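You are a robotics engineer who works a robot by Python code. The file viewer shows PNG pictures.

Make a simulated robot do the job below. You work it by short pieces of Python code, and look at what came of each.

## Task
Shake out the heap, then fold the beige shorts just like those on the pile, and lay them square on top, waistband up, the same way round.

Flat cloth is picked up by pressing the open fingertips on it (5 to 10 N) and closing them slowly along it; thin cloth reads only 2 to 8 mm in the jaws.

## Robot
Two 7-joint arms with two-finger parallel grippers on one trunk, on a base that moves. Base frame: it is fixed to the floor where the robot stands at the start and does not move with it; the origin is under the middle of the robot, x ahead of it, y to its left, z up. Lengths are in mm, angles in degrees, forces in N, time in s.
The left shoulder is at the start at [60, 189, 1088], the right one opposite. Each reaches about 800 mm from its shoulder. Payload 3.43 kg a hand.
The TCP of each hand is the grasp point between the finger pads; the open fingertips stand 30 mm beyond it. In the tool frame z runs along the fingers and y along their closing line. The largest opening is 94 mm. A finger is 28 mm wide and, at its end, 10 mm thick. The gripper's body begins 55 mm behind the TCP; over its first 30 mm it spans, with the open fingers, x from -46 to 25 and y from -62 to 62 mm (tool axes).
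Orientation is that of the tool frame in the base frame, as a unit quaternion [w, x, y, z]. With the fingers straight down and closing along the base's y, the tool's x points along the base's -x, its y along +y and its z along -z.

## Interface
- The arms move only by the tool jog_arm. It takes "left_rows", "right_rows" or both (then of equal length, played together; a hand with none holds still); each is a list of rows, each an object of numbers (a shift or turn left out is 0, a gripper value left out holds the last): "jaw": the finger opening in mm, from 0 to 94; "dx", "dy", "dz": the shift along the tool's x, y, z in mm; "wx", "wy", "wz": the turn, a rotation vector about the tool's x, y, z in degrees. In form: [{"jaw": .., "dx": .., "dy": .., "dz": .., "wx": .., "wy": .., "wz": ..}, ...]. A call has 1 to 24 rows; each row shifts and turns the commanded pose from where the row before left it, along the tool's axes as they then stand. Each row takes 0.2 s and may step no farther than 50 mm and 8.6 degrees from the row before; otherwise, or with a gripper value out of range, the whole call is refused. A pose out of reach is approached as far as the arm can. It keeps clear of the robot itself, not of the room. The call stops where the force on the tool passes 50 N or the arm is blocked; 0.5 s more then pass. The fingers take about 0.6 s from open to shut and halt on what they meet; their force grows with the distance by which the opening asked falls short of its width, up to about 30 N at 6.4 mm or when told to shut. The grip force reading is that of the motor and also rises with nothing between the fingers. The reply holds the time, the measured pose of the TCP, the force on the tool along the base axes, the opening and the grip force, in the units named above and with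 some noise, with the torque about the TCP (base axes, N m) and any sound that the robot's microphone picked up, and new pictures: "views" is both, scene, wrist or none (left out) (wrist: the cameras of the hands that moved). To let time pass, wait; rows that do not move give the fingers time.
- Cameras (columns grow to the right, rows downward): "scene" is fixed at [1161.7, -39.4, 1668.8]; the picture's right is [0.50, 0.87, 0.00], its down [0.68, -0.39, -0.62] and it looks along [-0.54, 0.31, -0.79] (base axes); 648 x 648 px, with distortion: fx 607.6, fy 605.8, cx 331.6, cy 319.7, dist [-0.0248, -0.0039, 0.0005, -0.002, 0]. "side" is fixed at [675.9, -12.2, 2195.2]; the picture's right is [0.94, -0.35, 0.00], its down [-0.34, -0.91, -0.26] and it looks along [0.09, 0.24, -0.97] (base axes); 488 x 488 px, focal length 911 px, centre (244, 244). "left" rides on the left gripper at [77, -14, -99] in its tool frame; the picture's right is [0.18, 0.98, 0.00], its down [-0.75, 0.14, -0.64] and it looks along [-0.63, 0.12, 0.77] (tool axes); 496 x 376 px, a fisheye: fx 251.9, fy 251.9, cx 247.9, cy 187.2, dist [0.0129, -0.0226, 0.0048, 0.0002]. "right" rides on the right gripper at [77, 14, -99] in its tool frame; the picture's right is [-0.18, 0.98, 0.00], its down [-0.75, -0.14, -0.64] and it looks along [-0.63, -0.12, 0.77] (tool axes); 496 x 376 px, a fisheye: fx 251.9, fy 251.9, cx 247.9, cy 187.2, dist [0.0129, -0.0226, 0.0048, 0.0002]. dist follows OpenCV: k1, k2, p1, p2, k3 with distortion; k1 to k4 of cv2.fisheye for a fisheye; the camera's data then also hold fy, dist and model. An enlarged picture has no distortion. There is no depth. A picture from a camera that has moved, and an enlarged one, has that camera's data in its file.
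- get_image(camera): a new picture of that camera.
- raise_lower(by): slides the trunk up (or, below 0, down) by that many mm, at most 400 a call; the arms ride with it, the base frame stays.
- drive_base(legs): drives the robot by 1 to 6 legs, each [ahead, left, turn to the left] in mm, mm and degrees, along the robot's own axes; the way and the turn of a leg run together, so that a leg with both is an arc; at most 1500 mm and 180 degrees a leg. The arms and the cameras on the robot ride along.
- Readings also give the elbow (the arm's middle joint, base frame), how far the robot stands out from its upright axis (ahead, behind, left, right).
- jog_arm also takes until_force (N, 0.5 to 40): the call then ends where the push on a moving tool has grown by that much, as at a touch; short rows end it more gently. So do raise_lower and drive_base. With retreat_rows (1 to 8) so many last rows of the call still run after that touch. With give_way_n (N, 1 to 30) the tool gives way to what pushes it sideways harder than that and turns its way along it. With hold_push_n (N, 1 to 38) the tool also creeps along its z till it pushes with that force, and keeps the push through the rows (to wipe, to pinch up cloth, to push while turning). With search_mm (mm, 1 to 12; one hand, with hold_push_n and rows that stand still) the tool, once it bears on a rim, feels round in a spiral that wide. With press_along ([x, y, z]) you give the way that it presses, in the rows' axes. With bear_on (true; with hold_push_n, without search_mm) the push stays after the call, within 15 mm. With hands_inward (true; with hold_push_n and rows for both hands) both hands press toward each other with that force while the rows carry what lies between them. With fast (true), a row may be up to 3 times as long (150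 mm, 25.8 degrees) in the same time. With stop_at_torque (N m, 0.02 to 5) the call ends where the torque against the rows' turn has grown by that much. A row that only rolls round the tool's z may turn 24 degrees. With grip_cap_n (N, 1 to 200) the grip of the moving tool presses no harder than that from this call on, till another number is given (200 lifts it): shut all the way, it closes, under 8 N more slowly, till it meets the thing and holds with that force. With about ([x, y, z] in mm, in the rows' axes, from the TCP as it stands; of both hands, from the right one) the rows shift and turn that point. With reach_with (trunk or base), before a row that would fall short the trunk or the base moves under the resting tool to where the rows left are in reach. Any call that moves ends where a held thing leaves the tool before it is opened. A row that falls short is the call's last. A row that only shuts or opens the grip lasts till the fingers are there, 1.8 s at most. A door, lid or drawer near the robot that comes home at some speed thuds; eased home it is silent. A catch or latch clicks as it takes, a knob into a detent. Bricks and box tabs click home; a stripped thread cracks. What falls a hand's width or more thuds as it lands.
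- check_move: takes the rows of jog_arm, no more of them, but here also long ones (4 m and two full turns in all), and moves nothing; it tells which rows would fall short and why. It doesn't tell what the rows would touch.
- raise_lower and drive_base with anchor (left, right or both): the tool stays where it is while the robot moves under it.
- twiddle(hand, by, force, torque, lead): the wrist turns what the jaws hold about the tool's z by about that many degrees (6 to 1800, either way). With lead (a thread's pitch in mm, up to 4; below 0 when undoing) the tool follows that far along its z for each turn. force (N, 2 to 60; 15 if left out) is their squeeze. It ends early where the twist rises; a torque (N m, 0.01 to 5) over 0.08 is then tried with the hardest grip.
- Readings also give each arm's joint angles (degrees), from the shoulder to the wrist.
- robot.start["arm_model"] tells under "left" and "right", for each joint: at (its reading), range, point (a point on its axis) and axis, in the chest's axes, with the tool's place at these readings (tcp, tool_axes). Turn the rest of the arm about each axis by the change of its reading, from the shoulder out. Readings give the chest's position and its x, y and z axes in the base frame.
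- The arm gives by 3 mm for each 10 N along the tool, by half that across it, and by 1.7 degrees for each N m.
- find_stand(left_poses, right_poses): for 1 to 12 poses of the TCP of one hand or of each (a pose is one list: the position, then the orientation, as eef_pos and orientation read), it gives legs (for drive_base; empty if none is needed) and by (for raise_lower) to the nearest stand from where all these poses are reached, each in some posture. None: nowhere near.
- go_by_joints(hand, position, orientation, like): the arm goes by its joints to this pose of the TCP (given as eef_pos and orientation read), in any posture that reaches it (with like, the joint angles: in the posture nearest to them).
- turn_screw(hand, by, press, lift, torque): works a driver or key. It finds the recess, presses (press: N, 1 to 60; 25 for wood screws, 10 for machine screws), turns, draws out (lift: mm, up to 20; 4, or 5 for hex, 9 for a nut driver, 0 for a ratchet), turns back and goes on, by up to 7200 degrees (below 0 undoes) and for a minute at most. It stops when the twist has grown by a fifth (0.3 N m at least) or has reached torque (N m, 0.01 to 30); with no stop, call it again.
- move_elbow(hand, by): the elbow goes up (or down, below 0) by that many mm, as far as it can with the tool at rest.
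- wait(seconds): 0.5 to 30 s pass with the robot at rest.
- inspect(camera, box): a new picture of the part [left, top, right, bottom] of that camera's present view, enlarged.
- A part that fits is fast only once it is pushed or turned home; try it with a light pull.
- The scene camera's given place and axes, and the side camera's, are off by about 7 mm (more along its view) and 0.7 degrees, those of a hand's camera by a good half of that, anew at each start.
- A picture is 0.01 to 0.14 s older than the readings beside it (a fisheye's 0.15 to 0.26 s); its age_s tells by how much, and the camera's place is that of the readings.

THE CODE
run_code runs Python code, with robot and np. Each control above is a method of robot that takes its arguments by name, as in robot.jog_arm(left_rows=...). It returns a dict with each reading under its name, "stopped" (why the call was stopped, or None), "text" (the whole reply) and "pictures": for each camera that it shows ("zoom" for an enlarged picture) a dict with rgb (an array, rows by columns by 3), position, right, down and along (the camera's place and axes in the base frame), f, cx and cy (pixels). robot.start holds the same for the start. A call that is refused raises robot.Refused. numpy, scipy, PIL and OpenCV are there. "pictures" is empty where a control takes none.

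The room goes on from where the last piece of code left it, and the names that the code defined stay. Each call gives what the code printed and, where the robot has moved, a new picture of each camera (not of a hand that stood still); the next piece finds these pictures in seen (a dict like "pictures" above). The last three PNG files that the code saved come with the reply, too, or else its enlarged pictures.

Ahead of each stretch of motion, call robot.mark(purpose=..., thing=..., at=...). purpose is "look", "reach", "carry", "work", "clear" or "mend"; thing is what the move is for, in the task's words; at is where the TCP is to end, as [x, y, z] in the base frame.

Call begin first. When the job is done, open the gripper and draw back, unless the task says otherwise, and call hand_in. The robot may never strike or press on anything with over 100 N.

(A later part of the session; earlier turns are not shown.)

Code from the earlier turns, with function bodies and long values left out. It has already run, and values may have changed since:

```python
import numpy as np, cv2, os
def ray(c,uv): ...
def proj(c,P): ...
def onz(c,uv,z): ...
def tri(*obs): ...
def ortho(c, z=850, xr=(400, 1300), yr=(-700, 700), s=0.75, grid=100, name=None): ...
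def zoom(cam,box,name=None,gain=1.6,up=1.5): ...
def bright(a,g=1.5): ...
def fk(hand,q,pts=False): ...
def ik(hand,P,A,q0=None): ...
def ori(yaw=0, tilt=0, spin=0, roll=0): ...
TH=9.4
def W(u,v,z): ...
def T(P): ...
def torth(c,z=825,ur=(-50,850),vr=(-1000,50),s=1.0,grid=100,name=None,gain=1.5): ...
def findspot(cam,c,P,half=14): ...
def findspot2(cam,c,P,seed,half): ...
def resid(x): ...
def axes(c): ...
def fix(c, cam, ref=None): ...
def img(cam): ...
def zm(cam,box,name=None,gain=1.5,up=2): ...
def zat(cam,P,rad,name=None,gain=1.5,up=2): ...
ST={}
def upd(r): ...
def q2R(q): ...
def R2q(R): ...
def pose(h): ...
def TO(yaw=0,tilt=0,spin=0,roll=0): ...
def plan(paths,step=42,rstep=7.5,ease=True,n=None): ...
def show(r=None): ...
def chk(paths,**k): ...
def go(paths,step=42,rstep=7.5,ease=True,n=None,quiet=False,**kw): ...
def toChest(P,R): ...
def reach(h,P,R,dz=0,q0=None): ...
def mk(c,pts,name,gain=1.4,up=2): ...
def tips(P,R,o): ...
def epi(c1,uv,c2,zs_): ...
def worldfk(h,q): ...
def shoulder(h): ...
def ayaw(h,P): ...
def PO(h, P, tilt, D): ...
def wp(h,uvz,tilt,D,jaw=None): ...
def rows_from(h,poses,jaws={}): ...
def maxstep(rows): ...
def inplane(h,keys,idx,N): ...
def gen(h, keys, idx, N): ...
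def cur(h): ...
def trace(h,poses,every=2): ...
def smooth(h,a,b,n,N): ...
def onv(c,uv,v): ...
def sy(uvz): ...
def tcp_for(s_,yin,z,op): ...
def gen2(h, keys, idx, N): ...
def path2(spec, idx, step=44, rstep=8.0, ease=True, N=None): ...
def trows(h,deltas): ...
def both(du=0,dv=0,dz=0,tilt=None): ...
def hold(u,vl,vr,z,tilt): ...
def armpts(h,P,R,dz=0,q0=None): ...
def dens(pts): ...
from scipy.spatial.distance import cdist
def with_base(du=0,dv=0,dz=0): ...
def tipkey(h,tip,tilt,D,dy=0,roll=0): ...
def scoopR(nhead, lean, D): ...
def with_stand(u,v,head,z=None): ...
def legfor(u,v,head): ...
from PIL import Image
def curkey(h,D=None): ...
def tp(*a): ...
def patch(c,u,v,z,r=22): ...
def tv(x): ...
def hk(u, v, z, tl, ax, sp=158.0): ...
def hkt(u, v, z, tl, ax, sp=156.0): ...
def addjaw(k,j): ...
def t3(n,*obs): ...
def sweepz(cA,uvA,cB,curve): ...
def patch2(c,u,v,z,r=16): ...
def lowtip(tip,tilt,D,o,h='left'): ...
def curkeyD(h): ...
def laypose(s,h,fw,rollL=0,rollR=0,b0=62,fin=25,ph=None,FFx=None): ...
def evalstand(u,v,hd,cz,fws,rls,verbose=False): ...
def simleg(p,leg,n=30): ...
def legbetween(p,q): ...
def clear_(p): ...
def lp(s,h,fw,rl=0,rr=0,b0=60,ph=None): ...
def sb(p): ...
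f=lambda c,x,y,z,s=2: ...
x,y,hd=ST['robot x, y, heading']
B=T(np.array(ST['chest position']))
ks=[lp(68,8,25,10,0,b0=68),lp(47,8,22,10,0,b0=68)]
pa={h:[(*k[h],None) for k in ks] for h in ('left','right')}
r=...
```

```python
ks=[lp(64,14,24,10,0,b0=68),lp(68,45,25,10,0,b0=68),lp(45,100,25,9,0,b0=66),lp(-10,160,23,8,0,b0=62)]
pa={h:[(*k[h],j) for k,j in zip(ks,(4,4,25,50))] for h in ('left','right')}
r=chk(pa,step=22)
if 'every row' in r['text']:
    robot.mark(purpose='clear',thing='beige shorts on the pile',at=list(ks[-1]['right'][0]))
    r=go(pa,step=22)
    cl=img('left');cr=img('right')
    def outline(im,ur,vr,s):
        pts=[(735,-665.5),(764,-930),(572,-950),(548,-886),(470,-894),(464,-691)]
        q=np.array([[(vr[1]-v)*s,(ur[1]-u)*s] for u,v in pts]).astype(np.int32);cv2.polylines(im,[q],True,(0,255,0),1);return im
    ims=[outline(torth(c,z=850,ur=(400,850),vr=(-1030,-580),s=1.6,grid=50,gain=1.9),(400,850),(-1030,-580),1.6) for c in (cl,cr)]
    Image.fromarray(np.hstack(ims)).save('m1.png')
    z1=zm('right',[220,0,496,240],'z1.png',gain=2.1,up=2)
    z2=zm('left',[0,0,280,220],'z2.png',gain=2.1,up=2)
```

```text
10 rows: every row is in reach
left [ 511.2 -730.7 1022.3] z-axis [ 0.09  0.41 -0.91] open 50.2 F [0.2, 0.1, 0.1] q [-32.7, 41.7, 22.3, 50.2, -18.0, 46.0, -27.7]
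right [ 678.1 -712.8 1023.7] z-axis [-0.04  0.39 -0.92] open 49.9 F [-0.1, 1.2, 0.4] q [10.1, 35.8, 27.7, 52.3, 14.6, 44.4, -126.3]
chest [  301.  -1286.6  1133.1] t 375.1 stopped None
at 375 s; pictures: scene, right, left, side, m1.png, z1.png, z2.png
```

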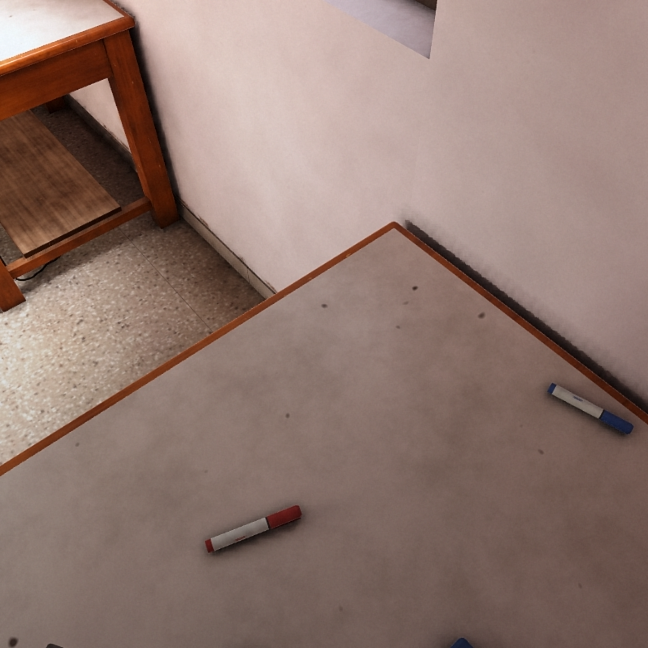

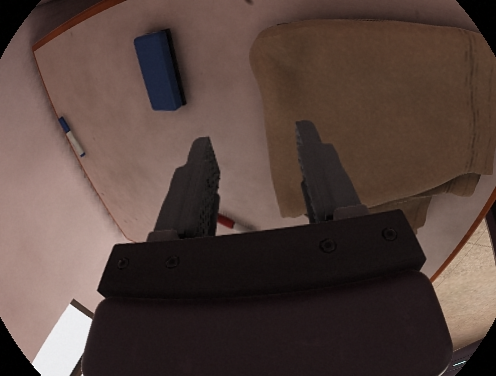

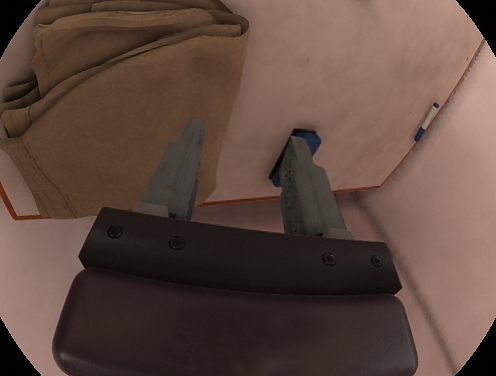

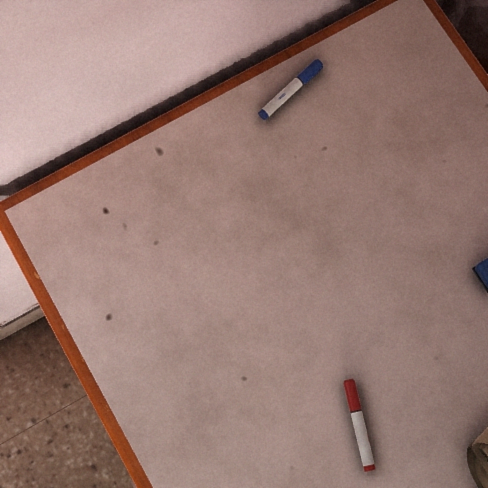

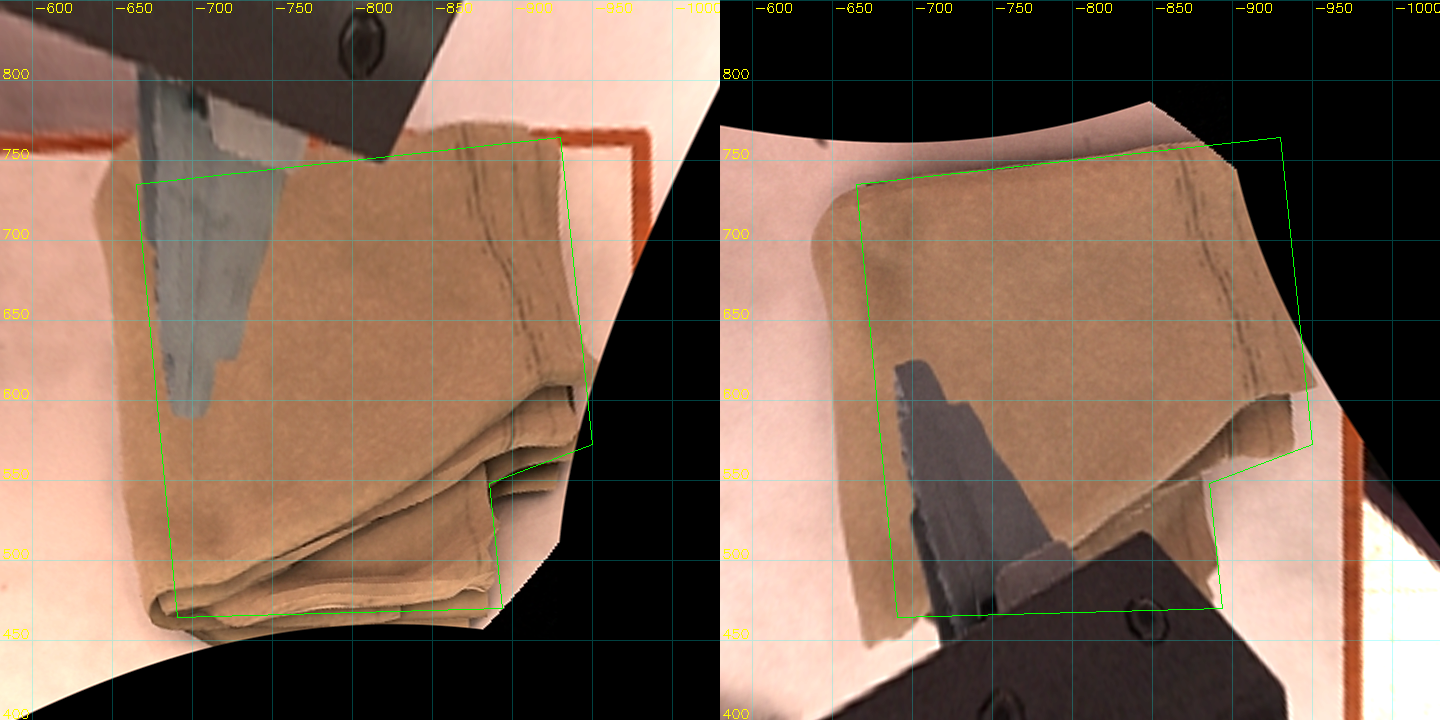

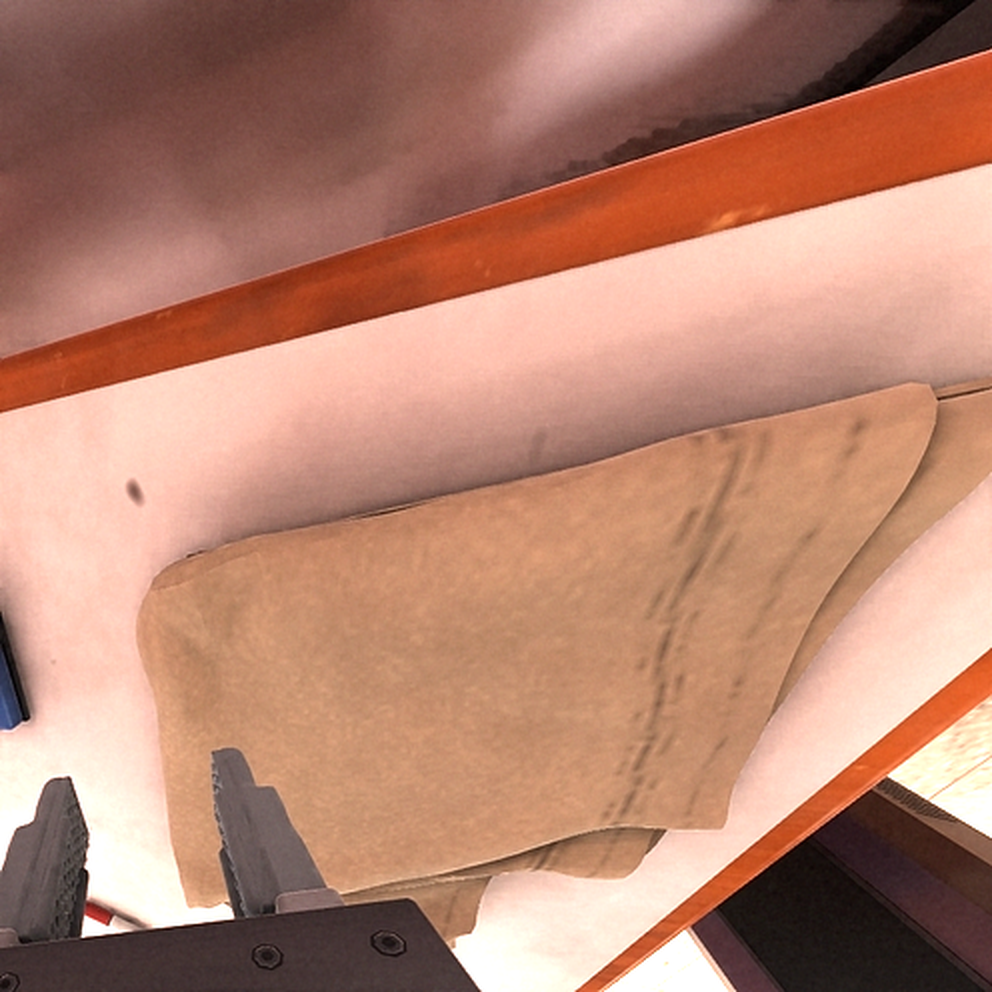

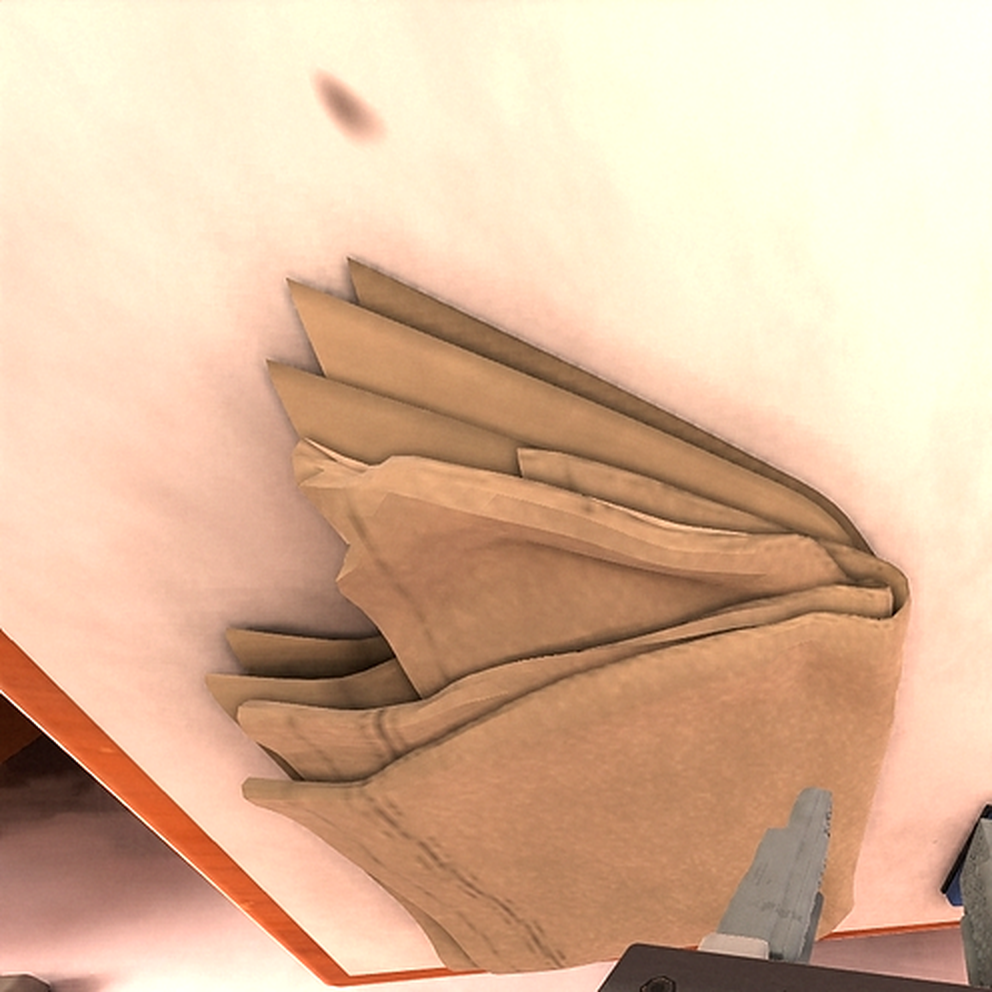

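```python
ks=[lp(-130,215,24,6,0,b0=70),lp(-270,235,26,4,0,b0=85)]
pa={h:[(*k[h],j) for k,j in zip(ks,(70,80))] for h in ('left','right')}
for k in ks:
    qa,ea,pa_=armpts('right',*k['right']);qb,eb,pb=armpts('left',*k['left']);print(qa.round(),round(ea,1),qb.round(),round(eb,1),round(cdist(dens(pa_),dens(pb)).min()),[T(p).round().tolist() for p in pa_[:4]])
r=chk(pa,step=36)
if 'every row' in r['text']:
    robot.mark(purpose='clear',thing='beige shorts on the pile',at=list(ks[-1]['right'][0]))
    r=go(pa,step=36)
    cl=img('left');cr=img('right')
    ims=[outline(torth(c,z=850,ur=(400,850),vr=(-1030,-580),s=1.6,grid=50,gain=1.9),(400,850),(-1030,-580),1.6) for c in (cl,cr)]
    Image.fromarray(np.hstack(ims)).save('m1.png')
```

```text
[  17.    6.   37.   78.   21.   40. -140.] 0.0 [-45.  21.  29.  67. -25.  49. -12.] 0.0 163 [[499.0, -1267.0, 1133.0], [507.0, -1251.0, 1291.0], [573.0, -1133.0, 1381.0], [617.0, -1053.0, 1364.0]]
[  32.  -18.   40.  105.   32.   40. -162.] 0.0 [-63.   9.  30.  82. -31.  55.   9.] 0.0 141 [[499.0, -1267.0, 1133.0], [465.0, -1302.0, 1284.0], [529.0, -1235.0, 1418.0], [592.0, -1170.0, 1393.0]]
9 rows: every row is in reach
left [ 519.2 -993.1 1099. ] z-axis [ 0.01  0.44 -0.9 ] open 80.3 F [0.3, 0.2, 0.3] q [-62.8, 10.0, 28.1, 82.6, -30.7, 55.0, 8.4]
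right [ 683.7 -974.7 1097.6] z-axis [-0.05  0.44 -0.9 ] open 79.7 F [-0.2, 0.6, 0.3] q [32.4, -19.0, 42.6, 102.3, 31.0, 41.1, -161.7]
chest [  300.9 -1289.2  1131.3] t 378.3 stopped None
at 378 s; pictures: scene, right, left, side, m1.png
```

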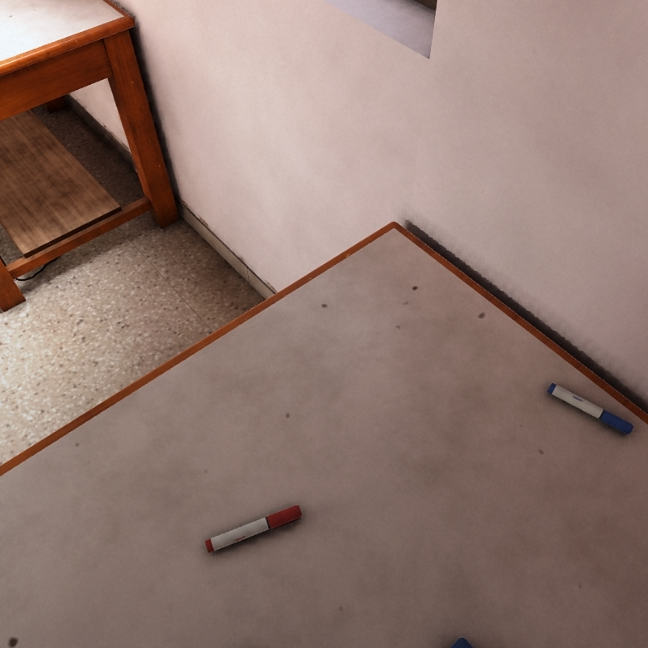

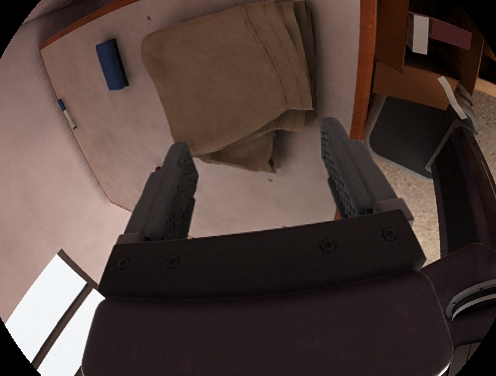

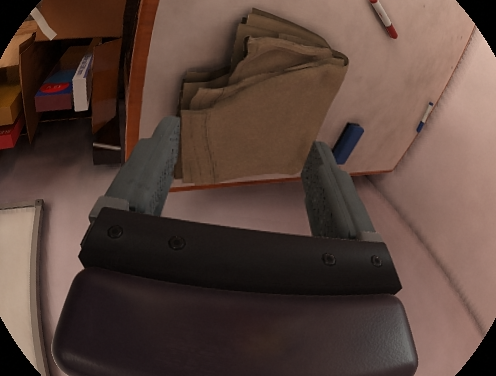

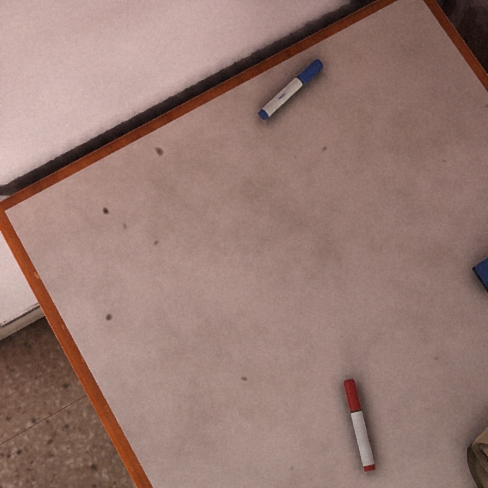

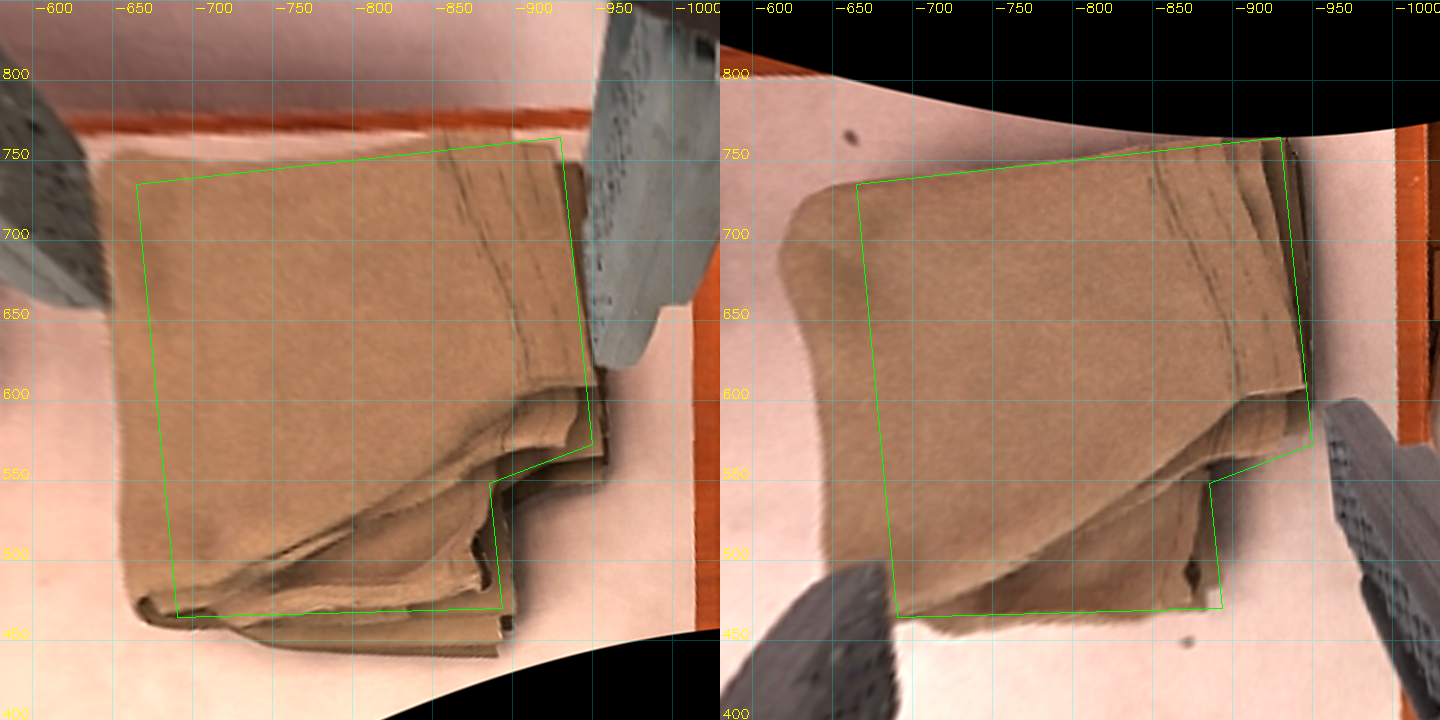

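```python
z1=zm('right',[120,0,340,200],'z1.png',gain=2.1,up=2)
z2=zm('left',[160,0,370,200],'z2.png',gain=2.1,up=2)
```

```text
at 378 s; pictures: z1.png, z2.png
```

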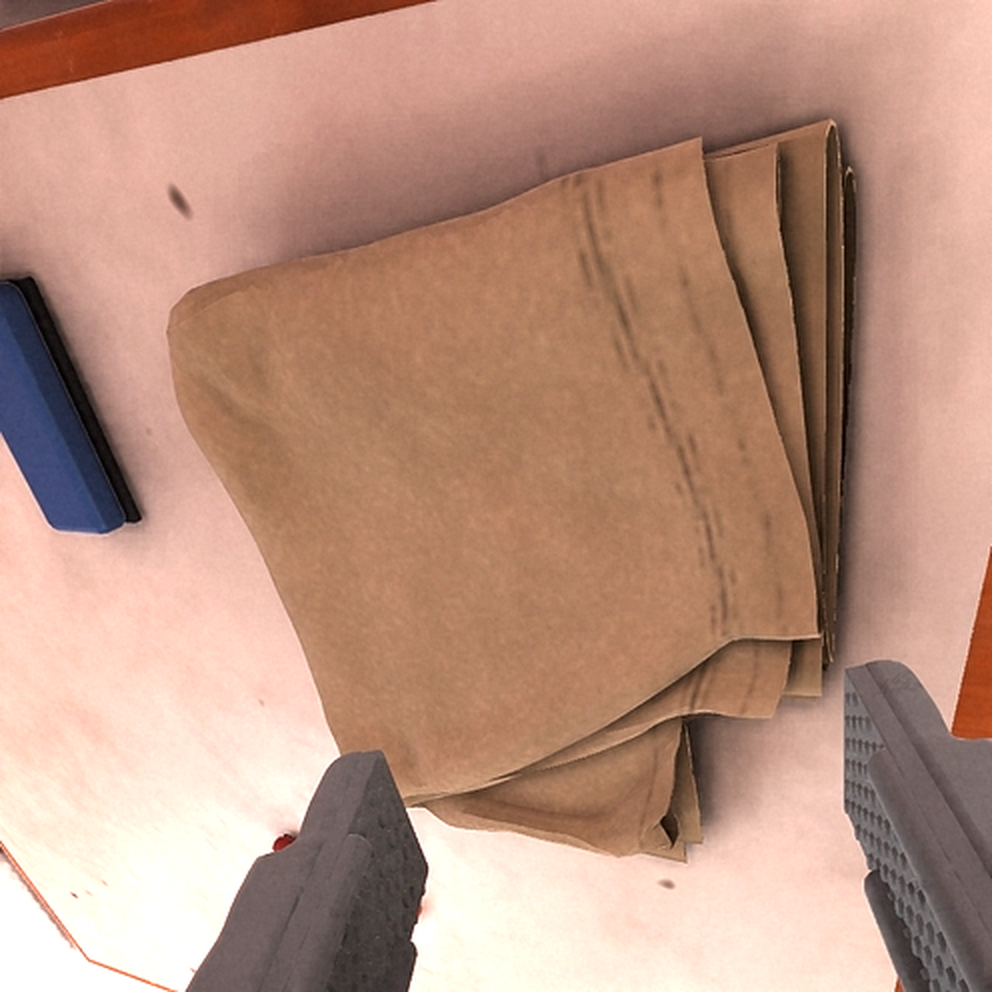

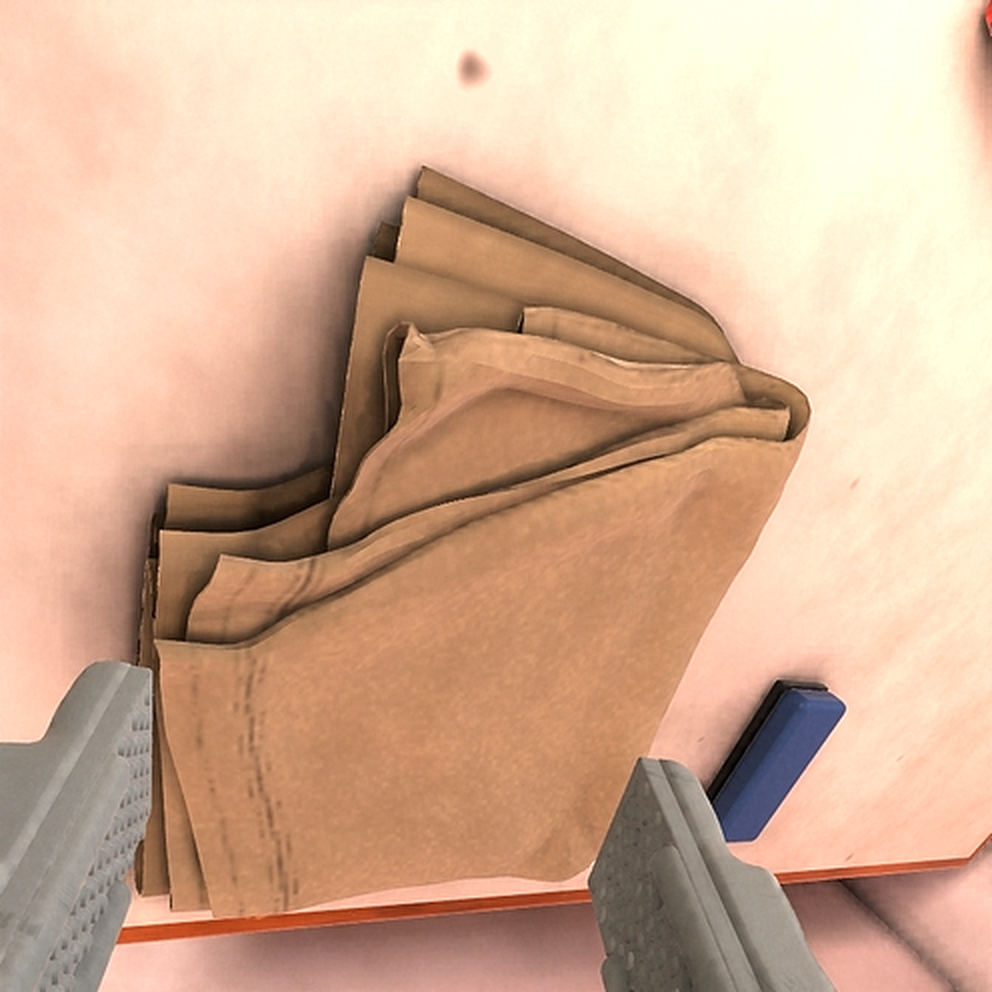

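Request:
hand_in()

```text
Handed in.
```

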